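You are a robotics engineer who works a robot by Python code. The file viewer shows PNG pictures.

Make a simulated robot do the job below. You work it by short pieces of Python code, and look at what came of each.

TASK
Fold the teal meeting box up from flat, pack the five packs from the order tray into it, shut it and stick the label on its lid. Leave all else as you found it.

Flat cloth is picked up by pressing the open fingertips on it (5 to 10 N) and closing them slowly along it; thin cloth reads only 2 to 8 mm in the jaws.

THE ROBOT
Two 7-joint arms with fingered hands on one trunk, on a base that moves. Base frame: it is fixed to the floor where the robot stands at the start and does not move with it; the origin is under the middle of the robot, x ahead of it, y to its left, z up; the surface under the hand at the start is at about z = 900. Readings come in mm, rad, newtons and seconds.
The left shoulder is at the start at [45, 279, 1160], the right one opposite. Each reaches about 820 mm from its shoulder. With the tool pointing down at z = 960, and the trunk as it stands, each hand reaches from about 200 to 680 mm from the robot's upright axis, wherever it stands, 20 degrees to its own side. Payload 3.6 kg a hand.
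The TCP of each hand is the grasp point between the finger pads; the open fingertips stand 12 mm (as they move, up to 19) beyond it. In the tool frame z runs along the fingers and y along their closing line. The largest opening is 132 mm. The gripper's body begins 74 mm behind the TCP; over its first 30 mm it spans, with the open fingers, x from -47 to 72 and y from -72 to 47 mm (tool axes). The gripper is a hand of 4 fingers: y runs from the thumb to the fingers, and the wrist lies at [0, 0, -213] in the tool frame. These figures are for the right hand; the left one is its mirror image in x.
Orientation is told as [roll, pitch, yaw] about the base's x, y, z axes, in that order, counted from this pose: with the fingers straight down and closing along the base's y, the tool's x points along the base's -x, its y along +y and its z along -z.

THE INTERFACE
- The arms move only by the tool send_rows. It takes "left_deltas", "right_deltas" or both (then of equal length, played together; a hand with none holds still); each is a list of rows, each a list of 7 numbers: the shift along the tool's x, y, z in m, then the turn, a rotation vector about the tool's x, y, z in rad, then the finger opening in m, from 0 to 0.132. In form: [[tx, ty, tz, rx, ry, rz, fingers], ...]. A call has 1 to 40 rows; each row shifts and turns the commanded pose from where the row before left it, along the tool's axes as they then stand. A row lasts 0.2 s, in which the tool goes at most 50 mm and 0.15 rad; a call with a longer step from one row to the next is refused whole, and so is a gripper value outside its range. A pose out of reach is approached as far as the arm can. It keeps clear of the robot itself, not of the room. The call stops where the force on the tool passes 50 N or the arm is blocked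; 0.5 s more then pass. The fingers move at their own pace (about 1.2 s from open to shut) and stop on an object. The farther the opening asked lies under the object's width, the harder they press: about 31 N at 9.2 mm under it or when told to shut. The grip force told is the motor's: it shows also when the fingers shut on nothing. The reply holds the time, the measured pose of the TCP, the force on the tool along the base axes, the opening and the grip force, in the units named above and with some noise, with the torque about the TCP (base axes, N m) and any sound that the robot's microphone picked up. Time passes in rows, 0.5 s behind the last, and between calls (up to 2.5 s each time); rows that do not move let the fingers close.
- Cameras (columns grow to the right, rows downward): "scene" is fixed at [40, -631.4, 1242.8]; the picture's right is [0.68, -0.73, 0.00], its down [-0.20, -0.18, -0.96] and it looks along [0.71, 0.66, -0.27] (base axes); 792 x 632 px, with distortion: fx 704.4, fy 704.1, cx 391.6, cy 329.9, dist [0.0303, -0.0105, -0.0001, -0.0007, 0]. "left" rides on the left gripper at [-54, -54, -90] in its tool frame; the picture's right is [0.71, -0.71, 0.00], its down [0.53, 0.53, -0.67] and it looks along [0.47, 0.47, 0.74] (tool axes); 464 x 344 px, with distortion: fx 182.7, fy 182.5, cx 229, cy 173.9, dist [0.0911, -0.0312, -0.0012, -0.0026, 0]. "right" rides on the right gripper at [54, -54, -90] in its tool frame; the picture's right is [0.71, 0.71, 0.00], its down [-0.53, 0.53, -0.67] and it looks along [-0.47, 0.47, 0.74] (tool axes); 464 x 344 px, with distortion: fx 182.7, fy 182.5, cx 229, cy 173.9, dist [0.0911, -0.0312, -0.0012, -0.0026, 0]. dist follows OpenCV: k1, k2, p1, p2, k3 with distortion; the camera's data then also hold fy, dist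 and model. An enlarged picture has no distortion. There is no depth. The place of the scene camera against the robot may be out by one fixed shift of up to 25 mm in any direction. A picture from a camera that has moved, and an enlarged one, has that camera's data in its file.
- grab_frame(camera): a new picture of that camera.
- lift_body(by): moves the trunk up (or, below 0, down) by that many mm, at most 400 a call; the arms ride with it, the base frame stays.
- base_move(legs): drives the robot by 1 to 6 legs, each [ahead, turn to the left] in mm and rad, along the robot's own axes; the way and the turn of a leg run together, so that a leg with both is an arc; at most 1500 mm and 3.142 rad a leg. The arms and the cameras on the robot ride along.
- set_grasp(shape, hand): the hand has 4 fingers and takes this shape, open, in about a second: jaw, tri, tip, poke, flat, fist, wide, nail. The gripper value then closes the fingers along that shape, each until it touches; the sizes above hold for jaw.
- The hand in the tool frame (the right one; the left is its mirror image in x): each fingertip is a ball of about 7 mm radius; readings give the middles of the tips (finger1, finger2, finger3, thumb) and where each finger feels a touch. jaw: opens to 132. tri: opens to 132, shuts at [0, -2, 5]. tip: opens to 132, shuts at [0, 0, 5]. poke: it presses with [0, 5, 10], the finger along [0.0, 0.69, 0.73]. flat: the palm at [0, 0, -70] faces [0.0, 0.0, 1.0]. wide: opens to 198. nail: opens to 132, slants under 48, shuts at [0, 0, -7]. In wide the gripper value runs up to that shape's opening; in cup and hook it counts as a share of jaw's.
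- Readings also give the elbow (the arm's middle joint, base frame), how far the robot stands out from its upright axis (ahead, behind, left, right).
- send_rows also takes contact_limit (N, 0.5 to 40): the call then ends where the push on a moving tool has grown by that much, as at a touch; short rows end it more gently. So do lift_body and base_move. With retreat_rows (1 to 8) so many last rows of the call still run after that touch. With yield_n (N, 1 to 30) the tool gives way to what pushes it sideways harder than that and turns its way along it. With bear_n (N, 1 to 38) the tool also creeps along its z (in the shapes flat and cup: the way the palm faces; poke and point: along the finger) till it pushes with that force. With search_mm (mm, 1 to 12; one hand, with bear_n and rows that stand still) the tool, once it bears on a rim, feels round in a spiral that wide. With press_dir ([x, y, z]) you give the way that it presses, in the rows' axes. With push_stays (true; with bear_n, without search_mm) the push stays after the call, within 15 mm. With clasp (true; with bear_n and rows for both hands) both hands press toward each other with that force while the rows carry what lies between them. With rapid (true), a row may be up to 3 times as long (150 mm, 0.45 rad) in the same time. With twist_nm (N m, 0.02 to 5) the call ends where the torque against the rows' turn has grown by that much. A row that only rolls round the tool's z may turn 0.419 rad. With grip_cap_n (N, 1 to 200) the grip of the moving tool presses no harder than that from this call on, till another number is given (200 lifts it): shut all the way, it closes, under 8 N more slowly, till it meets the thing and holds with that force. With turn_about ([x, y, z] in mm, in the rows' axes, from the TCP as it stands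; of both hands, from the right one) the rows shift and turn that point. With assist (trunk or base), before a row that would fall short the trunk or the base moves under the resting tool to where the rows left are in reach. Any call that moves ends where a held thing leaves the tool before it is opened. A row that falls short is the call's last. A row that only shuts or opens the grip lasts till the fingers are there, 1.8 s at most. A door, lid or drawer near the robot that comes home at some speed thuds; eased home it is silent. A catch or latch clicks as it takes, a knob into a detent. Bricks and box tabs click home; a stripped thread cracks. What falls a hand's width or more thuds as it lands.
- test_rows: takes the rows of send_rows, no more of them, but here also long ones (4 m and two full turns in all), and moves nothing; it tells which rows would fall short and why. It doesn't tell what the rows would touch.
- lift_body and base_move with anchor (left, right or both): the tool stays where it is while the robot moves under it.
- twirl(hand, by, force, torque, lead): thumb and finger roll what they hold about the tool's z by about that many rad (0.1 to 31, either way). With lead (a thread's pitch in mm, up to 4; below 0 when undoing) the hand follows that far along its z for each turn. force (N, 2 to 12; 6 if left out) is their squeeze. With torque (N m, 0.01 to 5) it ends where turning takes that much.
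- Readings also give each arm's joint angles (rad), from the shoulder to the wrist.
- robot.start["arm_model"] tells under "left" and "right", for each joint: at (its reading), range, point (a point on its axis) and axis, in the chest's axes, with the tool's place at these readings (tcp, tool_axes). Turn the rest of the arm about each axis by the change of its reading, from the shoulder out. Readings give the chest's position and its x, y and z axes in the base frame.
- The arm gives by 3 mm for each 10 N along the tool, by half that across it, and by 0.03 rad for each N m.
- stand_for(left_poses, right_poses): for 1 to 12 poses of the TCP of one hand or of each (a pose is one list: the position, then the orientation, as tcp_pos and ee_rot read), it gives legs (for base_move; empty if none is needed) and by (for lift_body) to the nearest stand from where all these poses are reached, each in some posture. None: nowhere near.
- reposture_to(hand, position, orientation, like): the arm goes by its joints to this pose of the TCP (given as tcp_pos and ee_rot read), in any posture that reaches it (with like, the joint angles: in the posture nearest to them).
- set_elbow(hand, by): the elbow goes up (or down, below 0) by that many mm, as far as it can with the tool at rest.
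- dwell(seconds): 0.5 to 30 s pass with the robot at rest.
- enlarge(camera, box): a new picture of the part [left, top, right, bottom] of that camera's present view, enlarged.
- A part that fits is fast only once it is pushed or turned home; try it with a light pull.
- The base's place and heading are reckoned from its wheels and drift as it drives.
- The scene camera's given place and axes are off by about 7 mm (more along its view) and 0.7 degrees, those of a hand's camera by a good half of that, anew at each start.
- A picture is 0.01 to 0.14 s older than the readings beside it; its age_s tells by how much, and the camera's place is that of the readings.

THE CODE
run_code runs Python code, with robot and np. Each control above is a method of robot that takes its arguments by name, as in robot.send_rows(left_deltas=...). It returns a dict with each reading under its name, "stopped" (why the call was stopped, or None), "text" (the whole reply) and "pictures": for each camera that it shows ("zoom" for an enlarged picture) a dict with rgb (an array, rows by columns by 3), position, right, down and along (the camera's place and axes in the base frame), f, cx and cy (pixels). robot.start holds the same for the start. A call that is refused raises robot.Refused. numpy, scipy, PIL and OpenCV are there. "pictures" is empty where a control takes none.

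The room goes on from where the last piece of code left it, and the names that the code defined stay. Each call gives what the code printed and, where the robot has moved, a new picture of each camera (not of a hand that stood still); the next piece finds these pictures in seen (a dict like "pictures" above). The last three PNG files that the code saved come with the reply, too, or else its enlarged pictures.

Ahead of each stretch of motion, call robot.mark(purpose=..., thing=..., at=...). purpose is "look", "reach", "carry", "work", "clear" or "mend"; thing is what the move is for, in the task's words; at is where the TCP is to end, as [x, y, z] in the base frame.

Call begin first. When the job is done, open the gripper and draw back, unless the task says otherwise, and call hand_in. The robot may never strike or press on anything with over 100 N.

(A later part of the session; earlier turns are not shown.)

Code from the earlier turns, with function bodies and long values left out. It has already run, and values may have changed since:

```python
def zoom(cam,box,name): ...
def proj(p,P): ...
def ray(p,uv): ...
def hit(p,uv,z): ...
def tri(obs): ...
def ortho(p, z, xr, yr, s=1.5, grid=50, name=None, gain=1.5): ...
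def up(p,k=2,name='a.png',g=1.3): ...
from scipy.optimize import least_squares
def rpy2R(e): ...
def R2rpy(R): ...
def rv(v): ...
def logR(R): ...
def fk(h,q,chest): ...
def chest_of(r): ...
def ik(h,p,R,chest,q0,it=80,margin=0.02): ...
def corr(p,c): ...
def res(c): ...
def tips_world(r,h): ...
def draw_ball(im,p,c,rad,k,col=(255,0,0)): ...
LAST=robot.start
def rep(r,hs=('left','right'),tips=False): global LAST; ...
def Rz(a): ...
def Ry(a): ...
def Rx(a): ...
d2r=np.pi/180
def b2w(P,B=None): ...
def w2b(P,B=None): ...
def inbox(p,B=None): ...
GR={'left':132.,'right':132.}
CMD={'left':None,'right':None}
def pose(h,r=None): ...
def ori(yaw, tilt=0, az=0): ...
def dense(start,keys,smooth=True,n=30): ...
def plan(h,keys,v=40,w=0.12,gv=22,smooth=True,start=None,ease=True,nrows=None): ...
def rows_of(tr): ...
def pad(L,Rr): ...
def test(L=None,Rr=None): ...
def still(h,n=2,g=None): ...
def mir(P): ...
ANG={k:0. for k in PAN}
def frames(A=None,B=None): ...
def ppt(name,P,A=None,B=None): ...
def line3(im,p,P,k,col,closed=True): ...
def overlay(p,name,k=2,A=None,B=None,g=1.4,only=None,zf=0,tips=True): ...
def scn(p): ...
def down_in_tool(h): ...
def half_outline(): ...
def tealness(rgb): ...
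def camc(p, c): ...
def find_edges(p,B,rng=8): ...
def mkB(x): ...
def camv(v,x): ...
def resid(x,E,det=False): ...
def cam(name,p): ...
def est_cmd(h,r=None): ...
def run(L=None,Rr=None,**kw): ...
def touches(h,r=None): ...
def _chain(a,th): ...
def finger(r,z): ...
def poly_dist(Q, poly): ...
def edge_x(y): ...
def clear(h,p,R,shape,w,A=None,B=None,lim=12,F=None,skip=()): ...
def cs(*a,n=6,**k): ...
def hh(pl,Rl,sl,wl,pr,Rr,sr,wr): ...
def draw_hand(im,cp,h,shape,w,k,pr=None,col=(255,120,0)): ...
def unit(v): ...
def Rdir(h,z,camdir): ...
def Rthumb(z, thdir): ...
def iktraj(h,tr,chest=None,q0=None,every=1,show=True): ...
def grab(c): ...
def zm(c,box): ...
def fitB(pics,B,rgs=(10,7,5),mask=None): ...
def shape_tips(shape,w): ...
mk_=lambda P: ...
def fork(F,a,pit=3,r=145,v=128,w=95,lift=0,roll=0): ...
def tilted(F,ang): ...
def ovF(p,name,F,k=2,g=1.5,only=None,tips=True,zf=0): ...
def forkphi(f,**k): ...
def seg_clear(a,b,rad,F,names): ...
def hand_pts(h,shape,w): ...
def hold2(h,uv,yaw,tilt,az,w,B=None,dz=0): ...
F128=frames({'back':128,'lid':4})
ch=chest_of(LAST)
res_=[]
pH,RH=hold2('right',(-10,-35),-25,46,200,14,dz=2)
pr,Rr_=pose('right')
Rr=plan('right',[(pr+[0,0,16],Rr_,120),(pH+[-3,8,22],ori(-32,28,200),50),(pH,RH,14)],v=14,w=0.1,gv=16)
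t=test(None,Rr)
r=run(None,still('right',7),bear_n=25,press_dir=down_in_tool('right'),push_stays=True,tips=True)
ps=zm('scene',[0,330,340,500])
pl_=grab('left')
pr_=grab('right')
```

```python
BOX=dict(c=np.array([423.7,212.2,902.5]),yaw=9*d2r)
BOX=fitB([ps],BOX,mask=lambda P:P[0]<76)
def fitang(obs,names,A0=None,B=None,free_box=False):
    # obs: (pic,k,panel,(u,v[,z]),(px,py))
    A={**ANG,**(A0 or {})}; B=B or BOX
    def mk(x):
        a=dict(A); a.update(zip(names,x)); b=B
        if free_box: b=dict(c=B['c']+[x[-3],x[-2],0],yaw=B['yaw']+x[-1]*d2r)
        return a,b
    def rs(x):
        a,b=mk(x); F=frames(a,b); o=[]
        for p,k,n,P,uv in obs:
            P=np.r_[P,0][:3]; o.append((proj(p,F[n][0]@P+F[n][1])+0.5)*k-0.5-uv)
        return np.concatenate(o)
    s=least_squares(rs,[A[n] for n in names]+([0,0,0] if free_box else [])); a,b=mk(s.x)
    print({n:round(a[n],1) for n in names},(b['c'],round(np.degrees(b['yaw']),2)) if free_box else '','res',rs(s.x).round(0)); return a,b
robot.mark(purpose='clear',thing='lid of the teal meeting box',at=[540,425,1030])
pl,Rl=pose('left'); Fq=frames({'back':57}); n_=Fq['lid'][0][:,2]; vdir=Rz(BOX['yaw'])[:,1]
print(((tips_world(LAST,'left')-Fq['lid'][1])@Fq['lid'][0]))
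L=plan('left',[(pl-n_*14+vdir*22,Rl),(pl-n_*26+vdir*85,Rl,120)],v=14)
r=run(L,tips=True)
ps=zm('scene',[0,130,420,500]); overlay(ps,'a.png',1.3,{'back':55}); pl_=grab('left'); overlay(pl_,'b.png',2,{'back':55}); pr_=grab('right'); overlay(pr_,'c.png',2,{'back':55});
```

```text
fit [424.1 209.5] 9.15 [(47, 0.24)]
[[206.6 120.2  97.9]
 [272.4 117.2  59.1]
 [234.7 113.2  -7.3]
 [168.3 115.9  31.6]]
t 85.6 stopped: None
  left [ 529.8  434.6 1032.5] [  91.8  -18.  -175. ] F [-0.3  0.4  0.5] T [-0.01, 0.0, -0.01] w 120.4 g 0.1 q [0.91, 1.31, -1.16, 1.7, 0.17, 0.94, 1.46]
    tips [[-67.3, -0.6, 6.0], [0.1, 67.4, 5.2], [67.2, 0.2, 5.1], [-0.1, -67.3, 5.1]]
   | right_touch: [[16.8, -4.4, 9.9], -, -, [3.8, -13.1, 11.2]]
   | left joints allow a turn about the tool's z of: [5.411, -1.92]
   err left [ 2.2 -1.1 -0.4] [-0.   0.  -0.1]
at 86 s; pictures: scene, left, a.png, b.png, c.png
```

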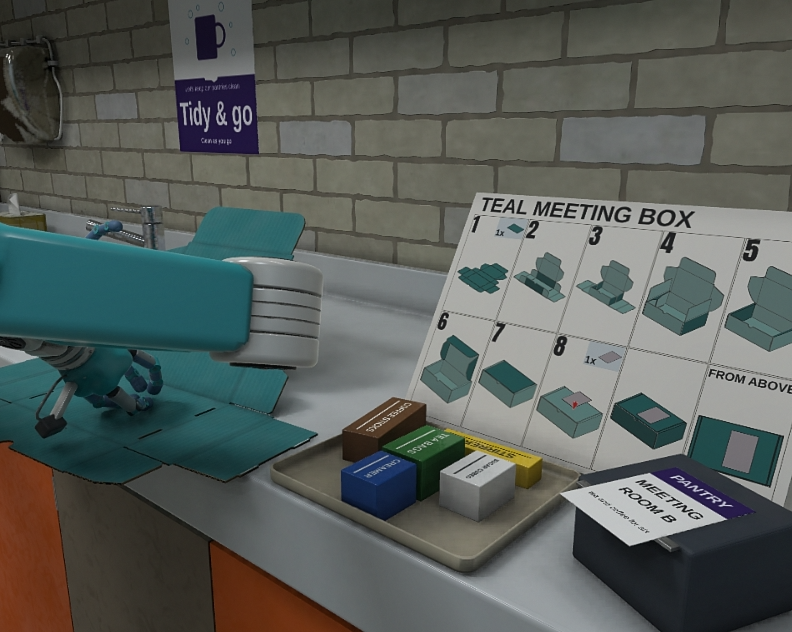

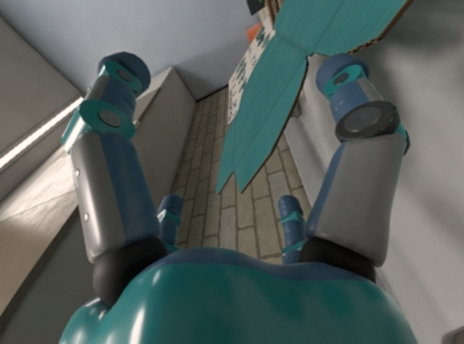

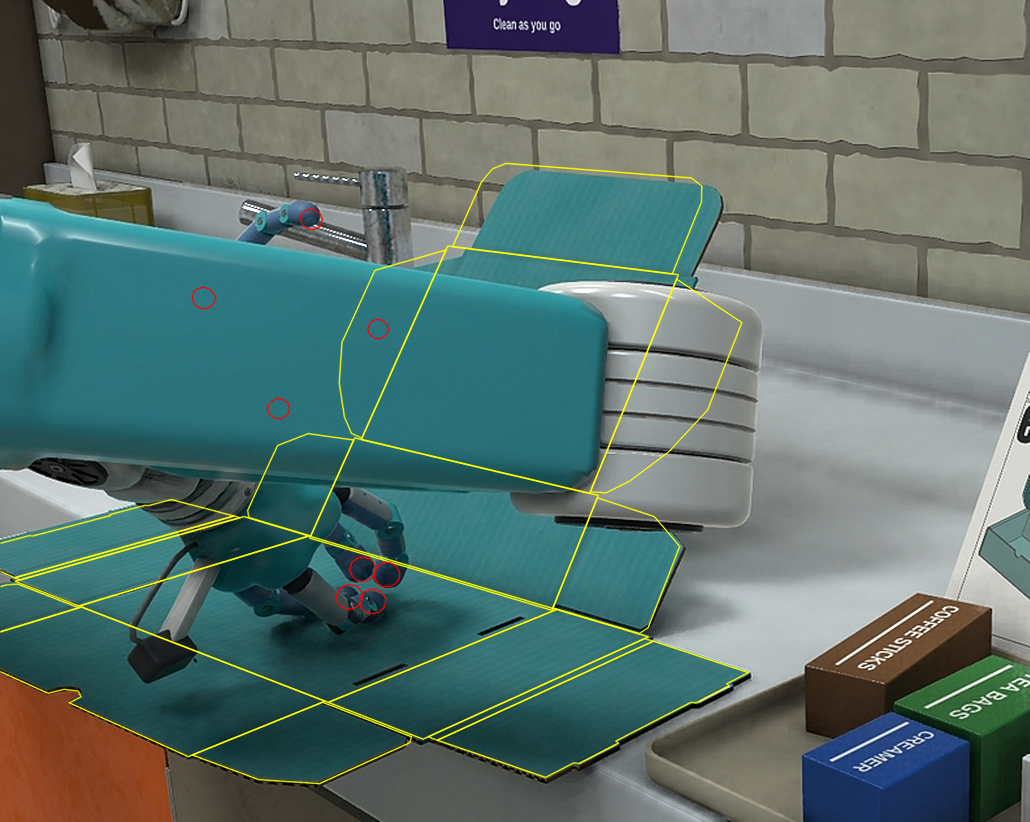

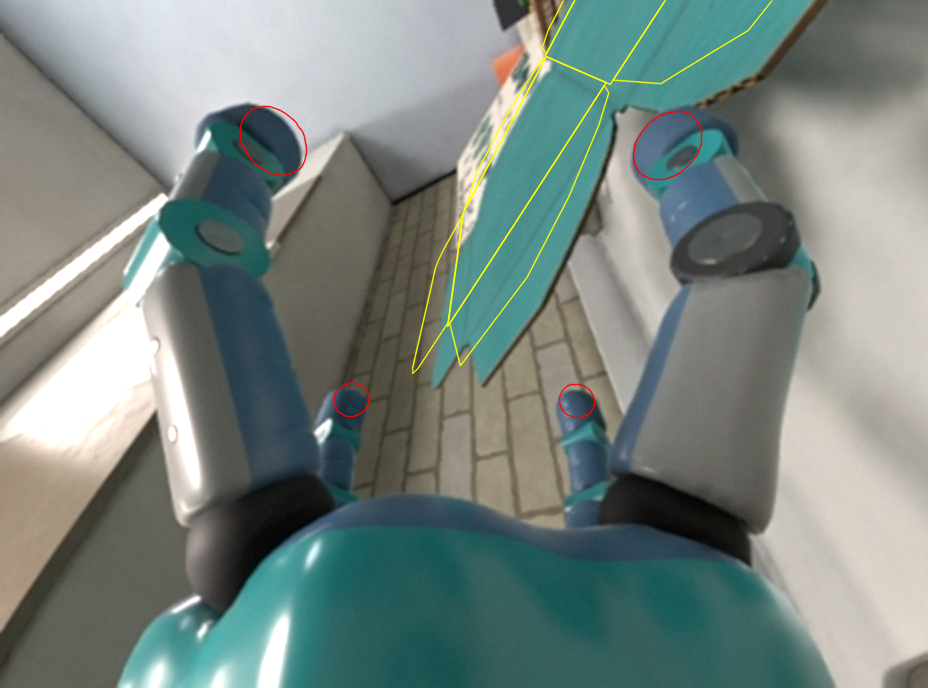

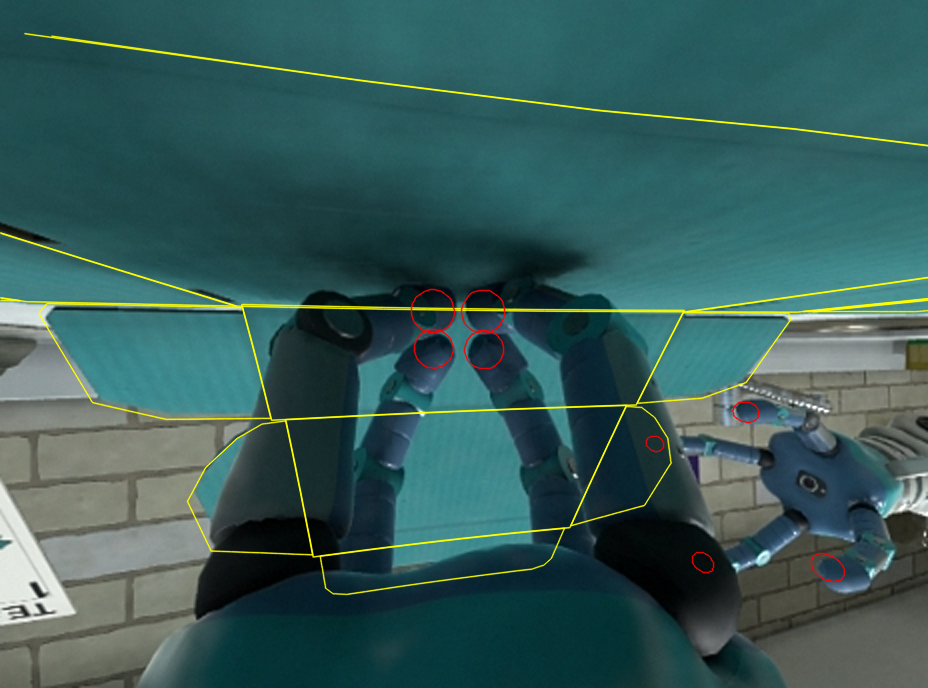

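```python
ANG['back']=52; by=np.degrees(BOX['yaw'])
def pusher(phi,a=0,r=165,v=92,w=132,lift=0,pit=0,lid=0):
    Rl,t=frames({'back':phi,'lid':lid})['lid']
    z=np.array([np.sin(a*d2r)*np.cos(pit*d2r),-np.cos(a*d2r)*np.cos(pit*d2r),-np.sin(pit*d2r)])
    R=Rdir('left',z,Rz(a*d2r)@np.array([-1,0,1.]))
    P=np.array([77+r,v,-3-7+lift])-R@np.array([-(w/2+7),0,5])
    return Rl@P+t,Rl@R
RS=ori(-45+by); pS=b2w([25,-235,12+3])
pr,Rr_=pose('right')
Rr=plan('right',[(pr+[-2,-8,18],Rr_,20),(pS+[-25,60,35],ori(-33,20,205),45),(pS+[0,0,10],RS,52),(pS,RS,52)],v=28,w=0.1)
k0=pusher(52,v=200,lift=-14); k1=pusher(52,lift=-12)
L=plan('left',[(k0[0],k0[1],132),(k1[0],k1[1],132)],v=22,w=0.1)
t=test(L,Rr)
for k in Rr: print(cs('right',k[0],k[1],'jaw',k[2],n=1),end=' | ')
print()
for k in L: print(cs('left',k[0],k[1],'jaw',k[2],n=1),end=' | ')
print()
for f in (52,90,120,145,155): print(f,pusher(f)[0],cs('left',*pusher(f),'jaw',132,{'back':f}),'|',cs('right',pS,RS,'jaw',52,{'back':f},lim=25,skip=('iR','sR','oR')))
tr=plan('left',[pusher(f) for f in (52,70,90,110,130,145,155)],start=L[-1]); iktraj('left',tr,every=4);
```

```text
every row is in reach
left fingertips at the last pose, as now bent (base frame): [[606.0, 331.0, 1015.0], [698.0, 348.0, 1027.0], [710.0, 349.0, 933.0], [617.0, 334.0, 921.0]]
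right fingertips at the last pose, as now bent (base frame): [[476.0, -14.0, 910.0], [493.0, -10.0, 909.0], [496.0, -29.0, 909.0], [478.0, -31.0, 910.0]]
f1.D-base:-8 | th.D-base:3 |  |  |  |  |  |  |  |  |  |  | f1.tip-iR:3 | 
 |  |  |  |  |  | th.D-table:10 | th.D-table:8 | th.D-table:8 | th.D-table:8 | th.D-table:8 | th.D-table:8 | th.D-table:9 | th.D-table:9 | 
52 [648.4 343.8 980.9] f1.D-lid:-0 f1.D-fL:-0 f1.tip-lid:0 f1.tip-fL:10 | f1.tip-table:6 f2.D-eBR:24
90 [ 565.1  330.4 1066.1] f1.D-lid:-0 f1.D-fL:-0 f1.tip-lid:0 f1.tip-fL:10 | f1.tip-table:6 f2.M-eBR:7
120 [ 472.8  315.6 1084.8] f1.D-lid:-0 f1.D-fL:-0 f1.tip-lid:-0 f1.tip-fL:10 | f2.M-eBR:4 f1.tip-table:6 palm-fR:20 f2.tip-eBR:23
145 [ 397.2  303.4 1062.5] f1.D-lid:-0 f1.D-fL:-0 f1.tip-lid:-0 f1.tip-fL:10 | f1.tip-table:6 f2.D-eBR:8 f2.tip-eBR:18
155 [ 370.8  299.2 1044.6] f1.D-lid:-0 f1.D-fL:-0 f1.tip-lid:-0 f1.tip-fL:10 | f1.tip-table:6 f2.D-eBR:11 f2.tip-eBR:17
0 [1.12, 0.81, -1.33, 1.07, 0.16, 0.97, 1.8] el [ 372.  657. 1075.] err 0 0.00
4 [1.09, 1.01, -1.21, 1.49, 0.1, 0.74, 1.54] el [ 343.  707. 1101.] err 0 0.00
8 [0.99, 1.16, -1.05, 1.88, -0.0, 0.51, 1.21] el [ 305.  744. 1110.] err 0 0.00
12 [0.79, 1.23, -0.9, 2.21, -0.16, 0.31, 0.87] el [ 267.  767. 1095.] err 0 0.00
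16 [0.57, 1.22, -0.86, 2.45, -0.43, 0.15, 0.52] el [ 231.  777. 1062.] err 0 0.00
17 [0.54, 1.22, -0.86, 2.47, -0.48, 0.14, 0.47] el [ 227.  777. 1056.] err 0 0.00
at 86 s; pictures: scene
```

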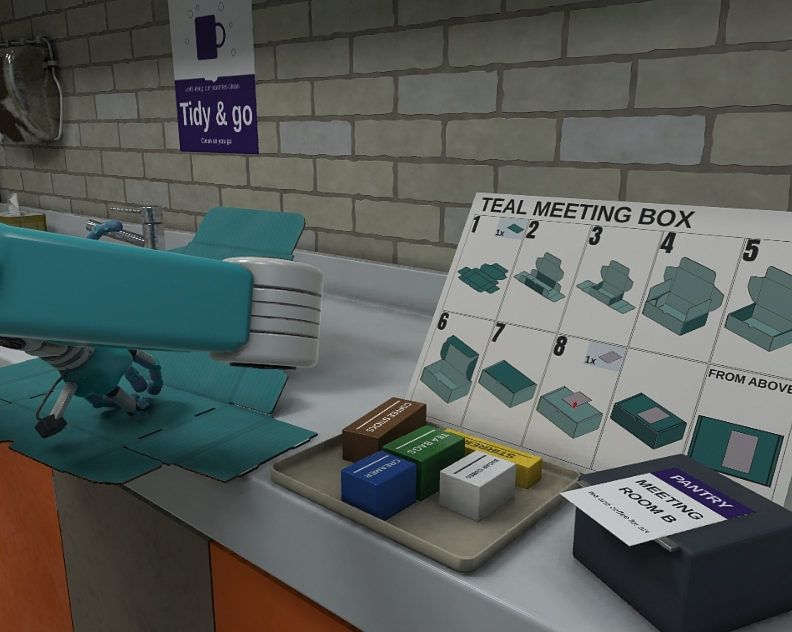

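```python
robot.mark(purpose='reach',thing='teal meeting box',at=[476,-23,917])
pS=b2w([16,-237,12+4])
Rr=plan('right',[(pr+[-2,-8,18],Rr_,20),(pS+[-25,60,35],ori(-33,20,205),45),(pS+[0,0,10],RS,52),(pS,RS,52)],v=28,w=0.1)
k1=pusher(52,lift=-9,r=170)
L=plan('left',[(k0[0],k0[1],132),(k1[0],k1[1],132)],v=22,w=0.1)
r=run(L,Rr)
robot.mark(purpose='work',thing='teal meeting box',at=list(pS))
r=run(None,still('right',7),bear_n=35,press_dir=down_in_tool('right'),push_stays=True,tips=True)
print([None if x is None else w2b(x) for x in touches('right')])
ps=zm('scene',[0,130,420,500]); overlay(ps,'a.png',1.3); 
def pphi(f,**k): return pusher(f,a=np.interp(f,[90,150],[0,12]),**{'r':170,**k})
test(plan('left',[pphi(f) for f in (60,75,90,105,120,135,150)],v=22,w=0.11));
for f in (120,135,150): print(f,cs('left',*pphi(f),'jaw',132,{'back':f}))
```

```text
t 89.3 stopped: None
  left [656.4 346.2 978.1] [  90.3  -38.  -170.9] F [0.4 0.1 0.8] T [0.01, -0.02, -0.03] w 131.2 g 0.0 q [1.11, 0.83, -1.3, 1.12, 0.14, 0.94, 1.83]
  right [477.8 -24.8 916.2] [ -0.8   0.5 -36. ] F [-0.4 -0.9  3.2] T [0.02, -0.03, -0.03] w 52.2 g 0.0 q [1.26, 1.12, -1.22, 2.02, 1.54, -1.5, 0.22]
   | right_touch: [-, [-2.5, 31.7, 13.0], [-32.3, 4.0, 13.0], -]
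   | left joints allow a turn about the tool's z of: [5.411, -1.396]
   | right joints allow a turn about the tool's z of: [2.793, -3.142]
   err left [-2.   0.7 -1.2] [-0.2 -0.   0.1]
   err right [ 0.2 -2.8 -2.3] [-0.4  0.8 -0.2]
t 91.2 stopped: None
  right [475.9 -26.3 912.3] [ -2.    0.1 -36. ] F [-5.1 -5.8 33.1] T [-0.53, 0.43, -0.01] w 49.4 g 1.9 q [1.26, 1.1, -1.23, 2.01, 1.53, -1.51, 0.22]
    tips [[20.8, 0.1, 2.0], [0.5, 20.0, 1.5], [-20.8, -0.3, 2.5], [0.1, -29.3, 2.6]]
   | right_touch: [[19.7, 3.3, 9.6], [0.3, 17.7, 8.7], [-19.0, 4.0, 8.7], [-0.5, -31.6, 9.9]]
   | right joints allow a turn about the tool's z of: [2.793, -3.142]
   err right [-2.  -1.6 -2.9] [-1.1  0.4  0. ]
[array([   1.8, -225. ,    0.1]), array([  25.7, -228.5,    0.5]), array([  29.7, -251.9,    0.9]), array([  -8.6, -263.9,    1. ])]
every row is in reach
left fingertips at the last pose, as now bent (base frame): [[349.0, 289.0, 995.0], [322.0, 299.0, 1092.0], [420.0, 300.0, 1119.0], [448.0, 289.0, 1021.0]]
120 f1.D-lid:-0 f1.D-fL:-0 f1.tip-lid:-0 f1.tip-fL:10
135 f1.D-lid:-0 f1.D-fL:-0 f1.tip-lid:0 f1.tip-fL:10
150 f1.D-lid:-0 f1.D-fL:-0 f1.tip-lid:-0 f1.tip-fL:10
at 91 s; pictures: scene, right, left, a.png
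```

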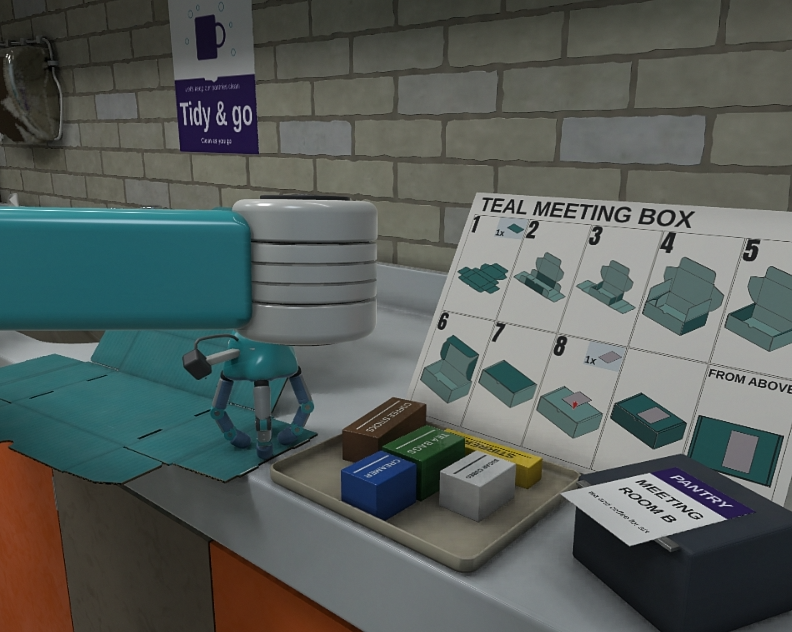

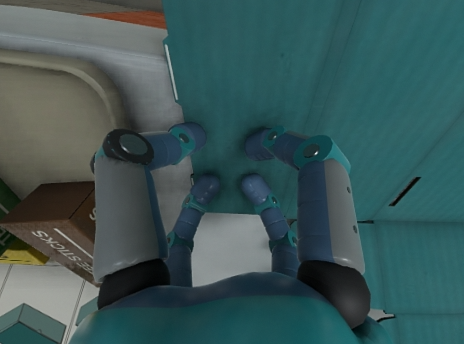

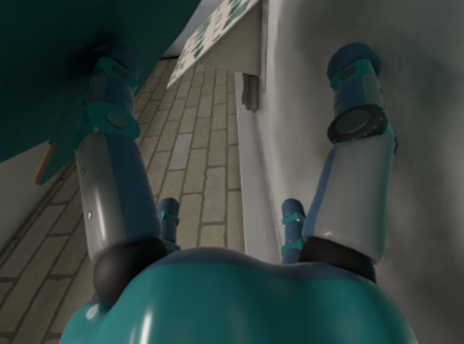

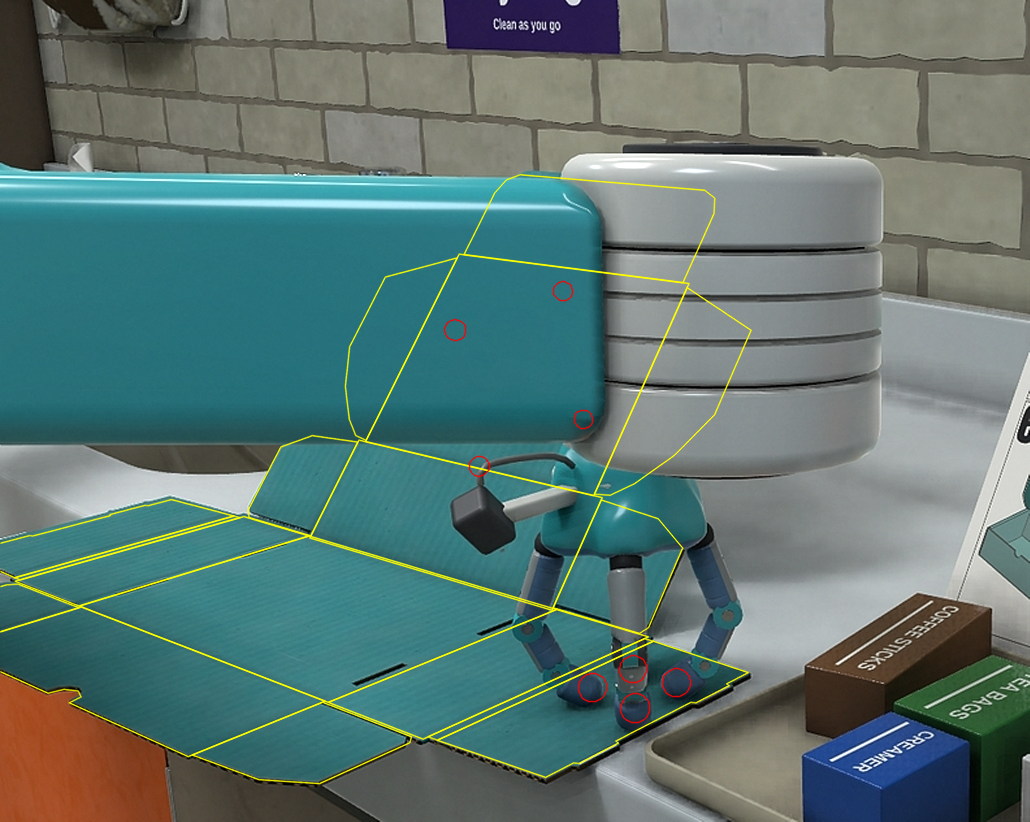

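```python
robot.mark(purpose='work',thing='back wall of the teal meeting box',at=list(pphi(135)[0].round()))
L=plan('left',[pphi(f) for f in (60,75,90,105,120,135)],v=18,w=0.1); L+=[L[-1]]*3
r=run(L,tips=True); rep(r,['right'])
A={'back':133,'lid':5}
ps=zm('scene',[0,200,380,500]); overlay(ps,'a.png',1.3,A); overlay(grab('left'),'b.png',2,A);
```

```text
t 95.4 stopped: None
  left [ 427.5  306.6 1080.8] [  99.    44.9 -170.7] F [ 0.3 -0.8  0.8] T [-0.03, 0.01, 0.08] w 131.5 g 0.0 q [0.65, 1.14, -0.79, 2.21, -0.19, 0.44, 0.66]
    tips [[-72.1, 0.3, 5.6], [0.5, 71.9, 4.8], [72.2, 0.0, 4.8], [-0.9, -72.8, 4.3]]
   | left_touch: [[-78.9, -1.1, 4.9], -, -, -]
   | right_touch: [[21.9, 4.2, 9.8], [-0.8, 21.2, 8.8], [-23.3, 3.2, 10.0], [-0.1, -33.0, 11.1]]
   | left joints allow a turn about the tool's z of: [4.538, -3.491]
   err left [ 4.2 -0.9  2.4] [-0.   0.1  0.1]
t 95.4 stopped: None
  right [477.  -24.2 914.4] [ -1.3  -0.1 -35.9] F [-3.4 -4.  33.4] T [-0.38, 0.22, 0.06] w 50.9 g 0.7 q [1.26, 1.11, -1.22, 2.02, 1.52, -1.5, 0.22]
   | left_touch: [[-78.9, -1.1, 4.9], -, -, -]
   | right_touch: [[21.9, 4.2, 9.8], [-0.8, 21.2, 8.8], [-23.3, 3.2, 10.0], [-0.1, -33.0, 11.1]]
   | left joints allow a turn about the tool's z of: [4.538, -3.491]
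at 95 s; pictures: scene, left, a.png, b.png
```

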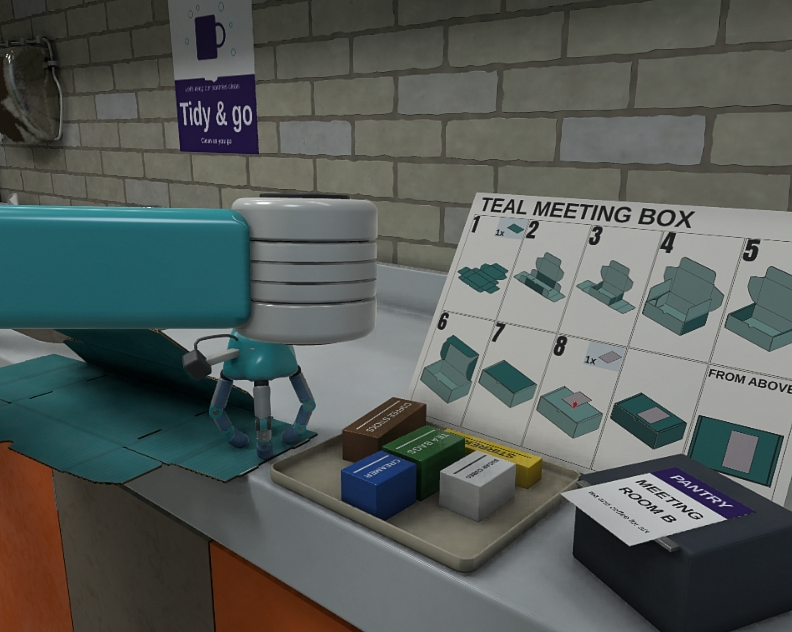

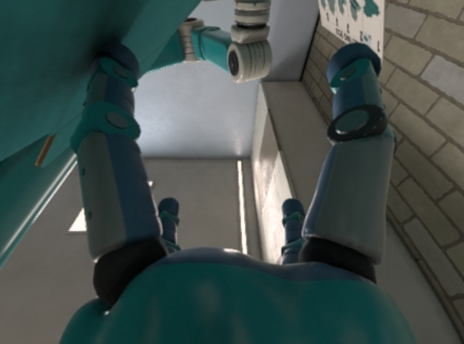

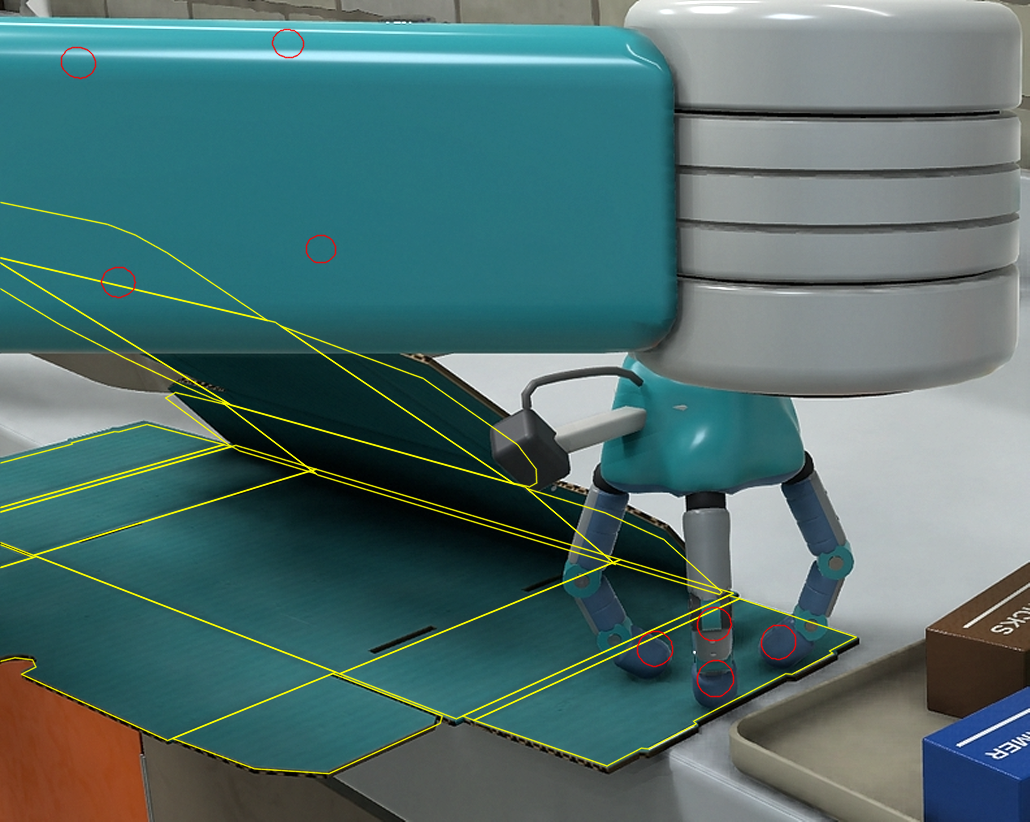

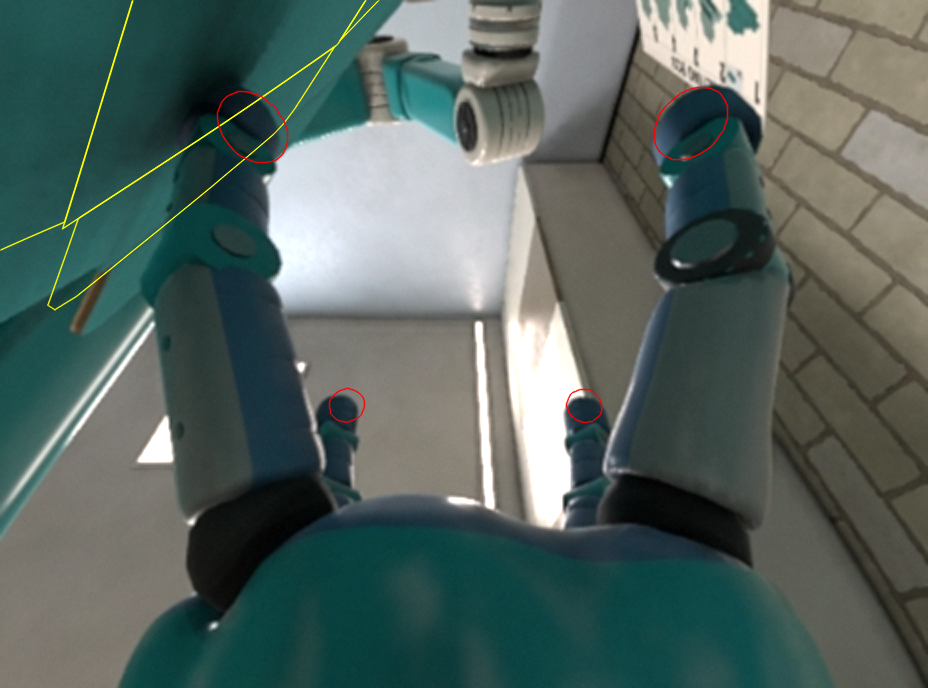

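```python
robot.mark(purpose='clear',thing='back wall of the teal meeting box',at=list(pphi(72)[0].round()))
L=plan('left',[pphi(f) for f in (120,105,90,72)],v=22,w=0.11); L+=[L[-1]]*2
r=run(L,tips=True)
A={'back':85,'lid':0}
ps=zm('scene',[0,130,420,500]); overlay(ps,'a.png',1.3,A); pl_=grab('left'); overlay(pl_,'b.png',2,A);
```

```text
t 99.0 stopped: None
  left [ 613.4  338.7 1033.4] [  90.   -18.  -171.1] F [-0.5 -0.4  0.5] T [-0.04, -0.01, 0.02] w 131.1 g 0.1 q [1.11, 1.0, -1.23, 1.47, 0.11, 0.75, 1.55]
    tips [[-71.6, -0.2, 5.0], [0.5, 71.9, 4.8], [72.2, 0.0, 4.8], [-0.9, -72.8, 4.3]]
   | right_touch: [[22.6, 2.6, 10.2], [0.4, 21.3, 8.4], [-22.9, 2.7, 9.6], [0.4, -32.7, 11.6]]
   | left joints allow a turn about the tool's z of: [5.411, -1.92]
   err left [ 0.4  0.6 -4.2] [ 0.   0.1 -0.2]
at 99 s; pictures: scene, left, a.png, b.png
```

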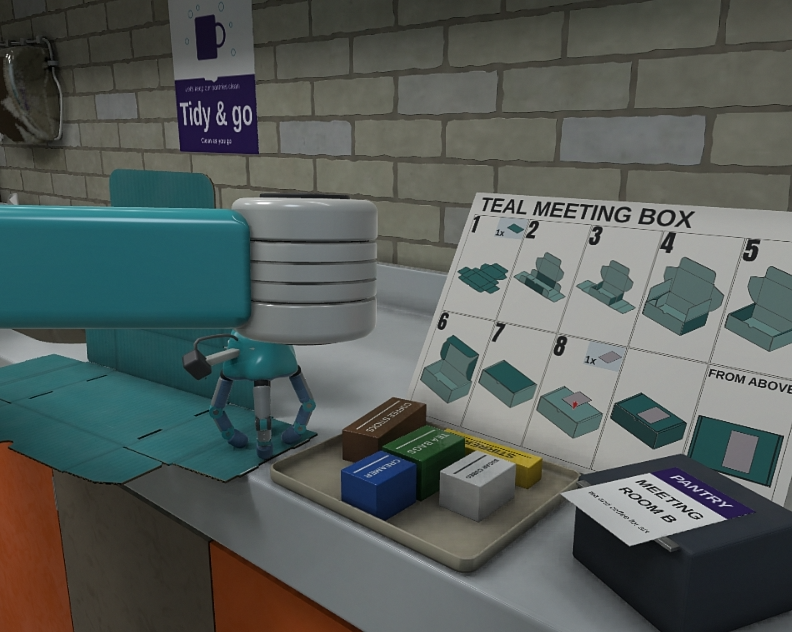

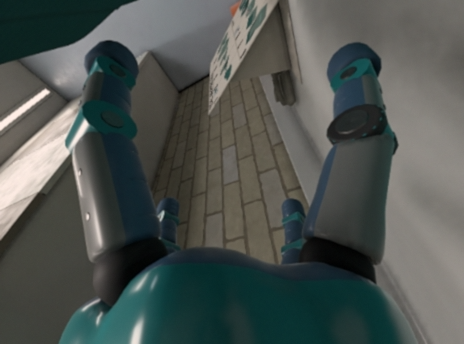

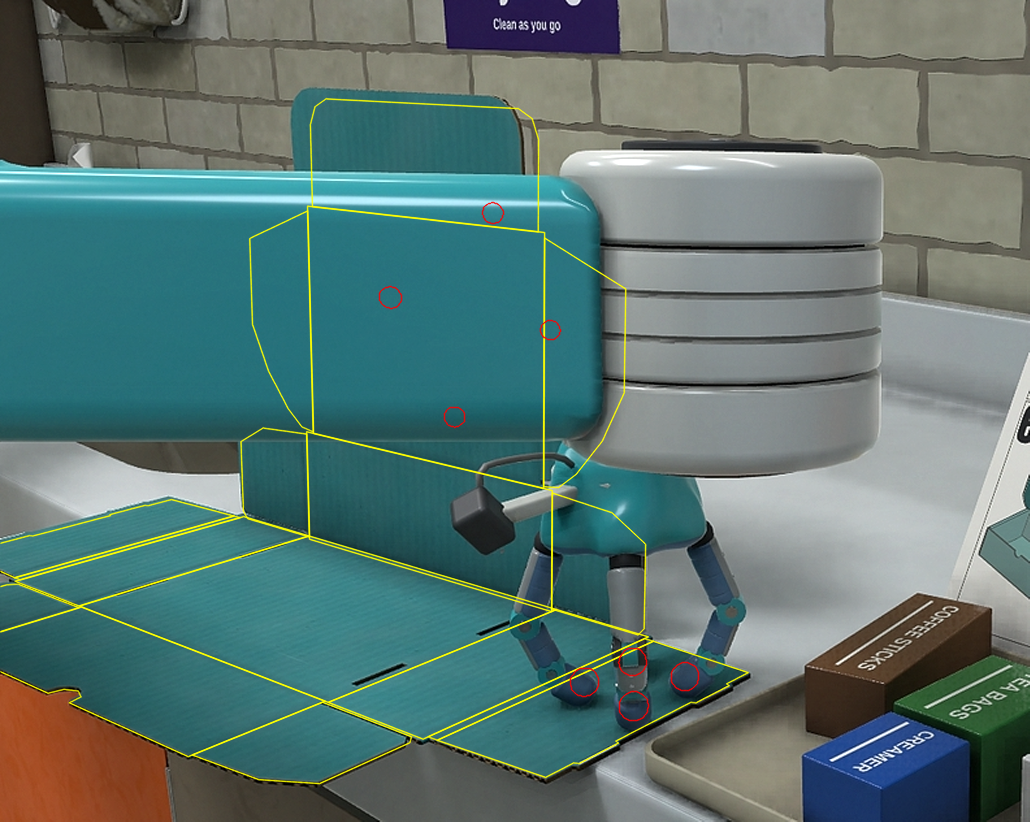

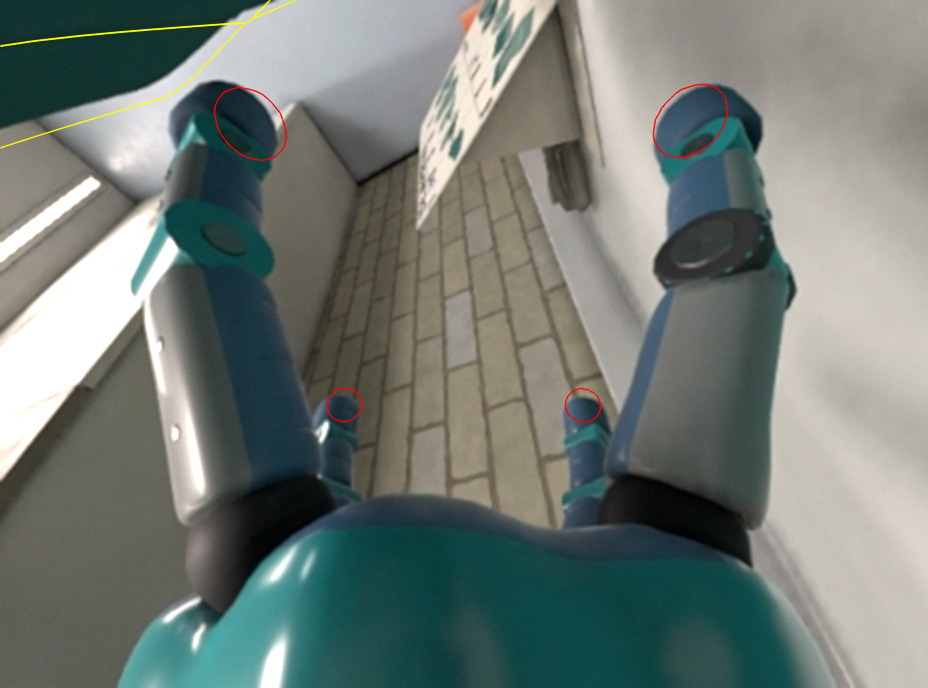

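```python
A={'back':88,'lid':0}
p1=zm('scene',[90,155,230,267]); overlay(p1,'a.png',1.3,A)
p2=zm('right',[300,170,464,344]); overlay(p2,'b.png',2,A,g=2)
p3=zm('scene',[60,315,240,459]); overlay(p3,'c.png',1.3,A,g=2.2,tips=False);
```

```text
at 99 s; pictures: a.png, b.png, c.png
```

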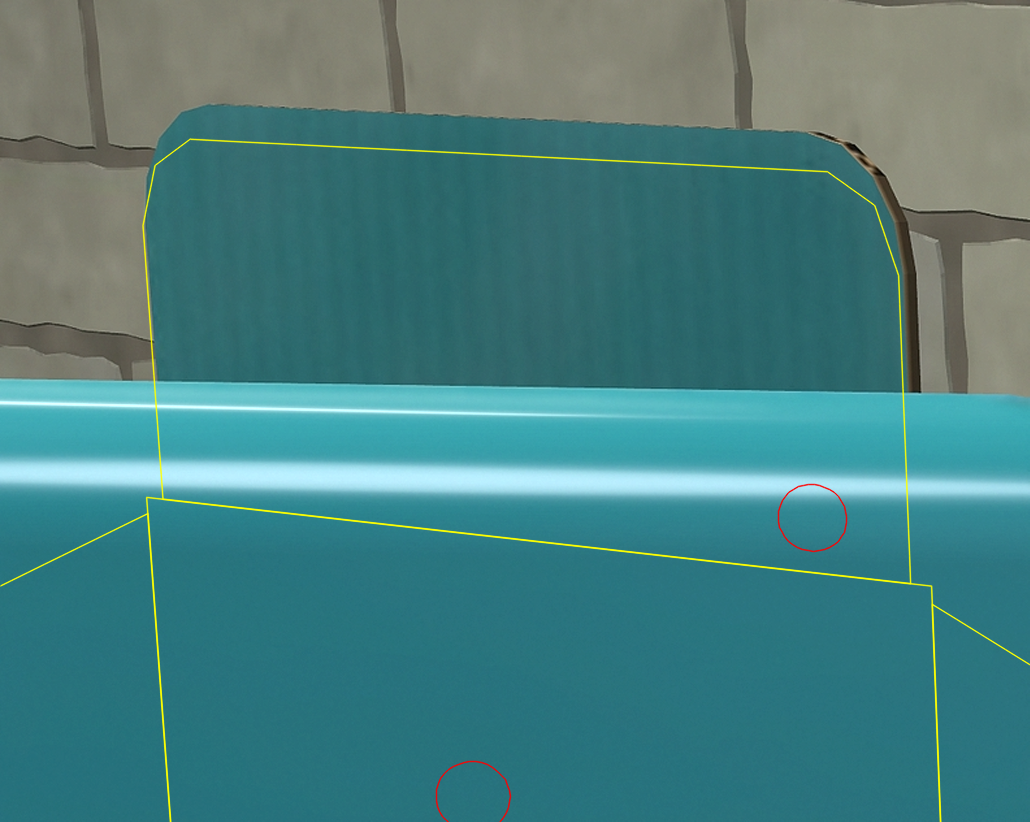

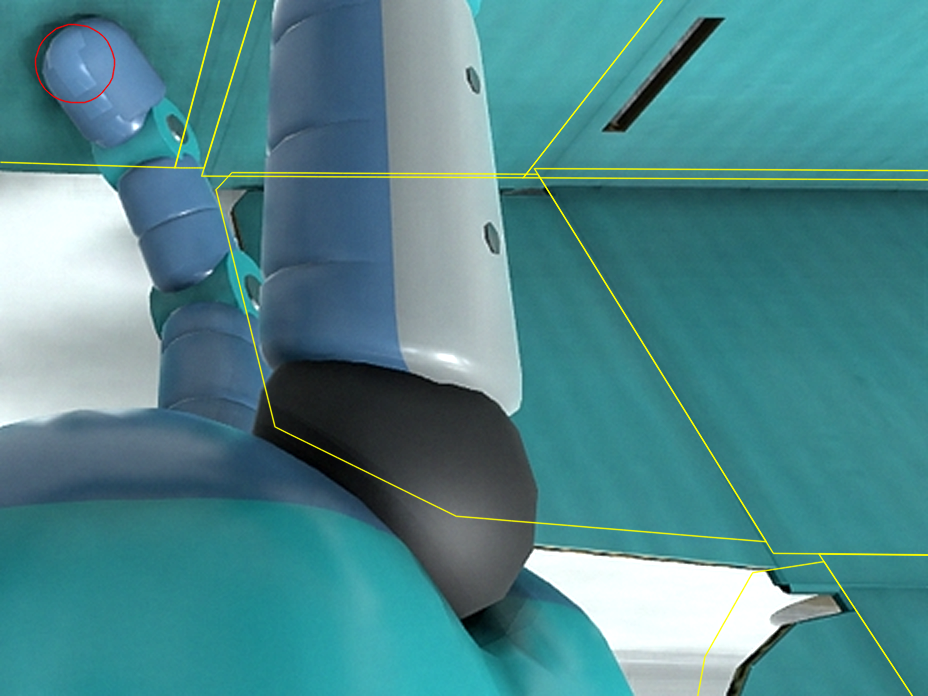

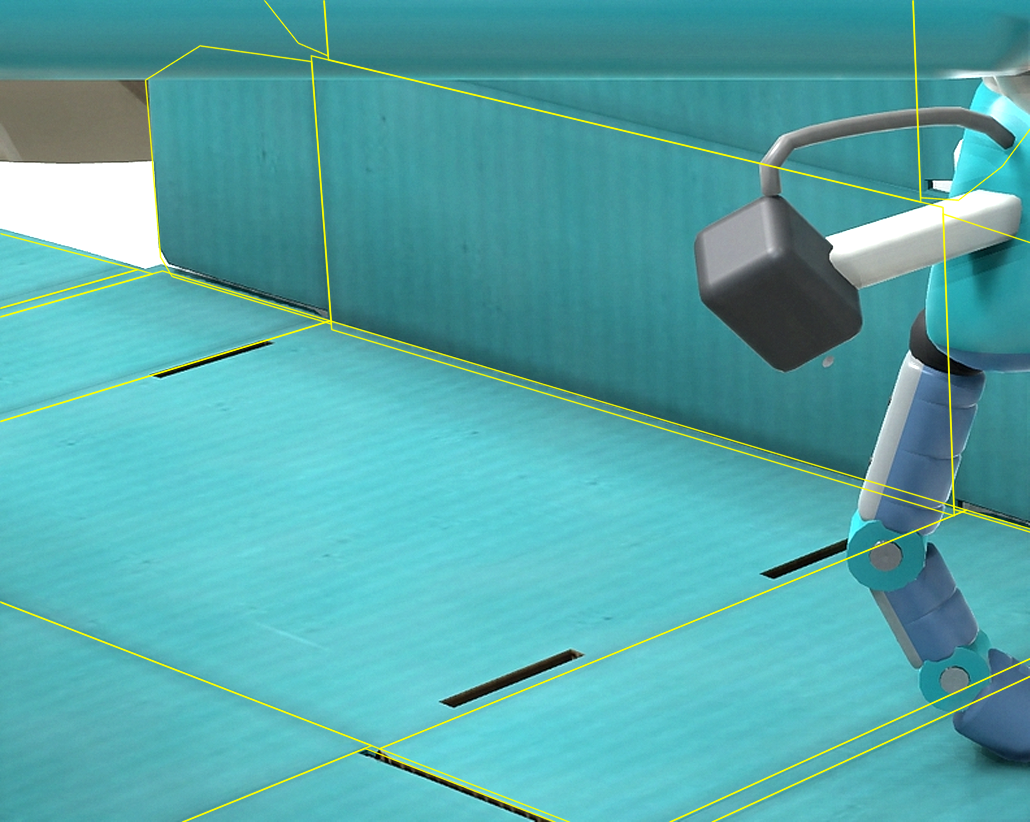

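```python
HZ=0.3; ANG['back']=88
PK=np.array([0,1.,5.5])
def Rpoke(h,tilt,az):
    # thumb on the low side, hand leaning toward azimuth az (world deg)
    return ori(az+90,tilt,az)
def tipat(name,P,R,A):
    Rn,t=frames(A)[name]; return Rn@np.array(P,float)+t-R@PK
chB=(chest_of(LAST)[0]+[-110,0,0],chest_of(LAST)[1])
RFW=Rpoke('left',45,140+by)
pHo=b2w([24,-45,12]); RHo=ori(-45+by)
for f in (0,20,45,70,90,110,131):
    A={'front':f}; p=tipat('front',(-137,70,-10),RFW,A)
    q,e,_=ik('left',p,RFW,chB,[0.8,1.2,-1,2,-0.8,1,2.5]); pts=fk('left',q,chB)[2]
    print(f,p,cs('left',p,RFW,'poke',0,A),'|',cs('right',pHo,RHo,'jaw',60,A,skip=('base',),lim=15),hh(p,RFW,'poke',0,pHo,RHo,'jaw',60),q.round(2).tolist(),round(e),pts[5].round())
```

```text
0 [273.8 259.2 895.7] f3.D-front:-2 th.tip-front:0 f3.M-eFL:0 | f1.tip-table:3 f2.M-back:7 f3.M-back:7 palm-lid:11 wrist-tuck:11 wrist-lid:11 (113, 'f2.M', 'cam') [2.3, 0.06, -2.31, 2.47, 0.3, -1.15, 2.94] 0 [ 145.  336. 1046.]
20 [273.9 259.2 916.9] f3.D-front:0 th.tip-front:0 f3.M-eFL:3 f3.tip-eFL:10 | f1.tip-table:3 f2.M-back:7 f3.M-back:7 palm-lid:11 wrist-tuck:11 wrist-lid:11 (107, 'f2.M', 'cam') [2.41, 0.07, -2.3, 2.49, 0.31, -1.08, 2.98] 3 [ 146.  334. 1067.]
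45 [284.  260.8 941.2] f3.D-front:-4 f3.tip-front:-1 f3.M-eFL:2 f3.tip-eFL:10 | f1.tip-table:3 f2.M-back:7 f3.M-back:7 palm-lid:11 wrist-tuck:11 wrist-lid:11 (98, 'f2.M', 'cam') [2.5, 0.14, -2.32, 2.49, 0.3, -0.96, 2.98] 6 [ 159.  333. 1091.]
70 [303.3 263.9 959. ] f3.D-front:-6 f3.M-eFL:-2 th.tip-front:0 | f1.tip-table:3 f2.M-back:7 f3.M-back:7 palm-lid:11 wrist-tuck:11 wrist-lid:11 (90, 'f2.M', 'cam') [2.55, 0.21, -2.36, 2.49, 0.24, -0.88, 2.98] 0 [ 174.  341. 1109.]
90 [323.  267.1 966.1] f3.D-front:-6 f3.M-eFL:-1 th.tip-front:0 | f1.tip-table:3 f2.M-back:7 f3.M-back:7 palm-lid:11 wrist-tuck:11 wrist-lid:11 (86, 'f2.M', 'cam') [2.5, 0.31, -2.37, 2.46, 0.25, -0.82, 2.86] 0 [ 194.  344. 1117.]
110 [343.9 270.5 966. ] f3.D-front:-2 th.tip-front:-0 f3.M-eFL:2 | f1.tip-table:3 f2.M-back:7 f3.M-back:7 palm-lid:11 wrist-tuck:11 wrist-lid:11 (76, 'th.tip', 'f1.M') [2.44, 0.38, -2.38, 2.41, 0.26, -0.78, 2.75] 0 [ 215.  348. 1117.]
131 [364.4 273.8 958.1] th.tip-front:-0 th.D-front:2 f3.M-eFL:7 | f1.tip-table:3 th.P-front:6 f1.P-front:6 f2.M-back:7 f3.M-back:7 palm-lid:11 (66, 'th.tip', 'f1.M') [2.41, 0.38, -2.42, 2.34, 0.21, -0.74, 2.76] 0 [ 235.  351. 1109.]
at 99 s; pictures: none, as the robot has not moved
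```

```python
robot.mark(purpose='clear',thing='teal meeting box',at=[470,-30,975])
pl,Rl=pose('left'); pr,Rr_=pose('right'); vdir=Rz(BOX['yaw'])[:,1]; udir=Rz(BOX['yaw'])[:,0]
L=plan('left',[(pl+vdir*70+[0,0,5],Rl,110),(pl+vdir*130+[-25,0,15],rv(-udir*0.45)@Rl if False else Rl,60)],v=30)
Rr=plan('right',[(pr+[0,0,25],Rr_,52),(pr+[-5,-5,60],ori(-50),40)],v=16)
t=test(L,Rr)
for k in L: print(cs('left',k[0],k[1],'jaw',k[2],n=1,lim=25),end=' | ')
r=run(L,Rr)
r=rep(robot.set_grasp(shape='poke',hand='right'),['right'],True); GR['right']=0
robot.mark(purpose='reach',thing='front wall of the teal meeting box',at=[380,-30,975])
r=rep(robot.base_move(legs=[[-90,0]])); print(r['robot x, y, heading'])
for h in('left','right'): CMD[h]=est_cmd(h)
ps=zm('scene',[0,130,420,500]); overlay(ps,'a.png',1.3); pl_=grab('left'); overlay(pl_,'b.png',2); pr_=grab('right'); overlay(pr_,'c.png',2);
```

```text
every row is in reach
left fingertips at the last pose, as now bent (base frame): [[501.0, 450.0, 1073.0], [590.0, 464.0, 1119.0], [636.0, 472.0, 1028.0], [546.0, 458.0, 981.0]]
right fingertips at the last pose, as now bent (base frame): [[457.0, -11.0, 965.0], [490.0, -14.0, 965.0], [488.0, -48.0, 964.0], [449.0, -49.0, 965.0]]
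 |  |  |  |  |  |  | t 101.4 stopped: None
  left [ 567.6  465.5 1052.2] [  89.8  -18.  -171. ] F [ 1.  -0.3  0.4] T [0.0, -0.01, 0.02] w 58.6 g 0.0 q [0.98, 1.32, -1.18, 1.57, 0.15, 0.99, 1.54]
  right [472.  -30.2 967.9] [ -0.8   0.3 -49.6] F [-1.  -0.2 -0.3] T [-0.02, 0.02, 0.04] w 40.0 g 0.1 q [1.33, 1.18, -1.15, 2.06, 1.65, -1.57, 0.45]
   | left joints allow a turn about the tool's z of: [5.411, -1.745]
   | right joints allow a turn about the tool's z of: [2.443, -3.316]
   err left [-0.1 -1.5  3.8] [ 0.1 -0.   0. ]
   err right [-0.  -1.1 -6.5] [-0.3  0.8  0.4]
t 103.0 stopped: None
  right [472.1 -30.2 967.8] [ -0.7   0.3 -49.6] F [0.1 0.7 0.4] T [0.02, 0.01, 0.04] w 0.2 g 0.1 q [1.33, 1.18, -1.15, 2.06, 1.65, -1.57, 0.45]
    tips [[17.0, 0.2, -23.8], [-0.6, 18.0, -24.0], [-17.0, 0.0, -24.6], [-0.4, 2.1, 4.5]]
t 104.6 stopped: None
  left [ 476.   466.3 1049.8] [  89.8  -18.  -171.1] F [ 0.7  0.4 -0.5] T [-0.01, 0.0, -0.01] w 59.2 g 0.1 q [0.98, 1.32, -1.18, 1.57, 0.15, 0.99, 1.54]
  right [379.3 -30.9 966.2] [ -0.7   0.3 -49.7] F [ 0.  -0.3 -0.2] T [-0.01, 0.03, 0.03] w 0.2 g 0.1 q [1.33, 1.18, -1.15, 2.06, 1.65, -1.57, 0.45]
[-25.5, 225.3, -0.006]
at 105 s; pictures: scene, right, left, a.png, b.png, c.png
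```

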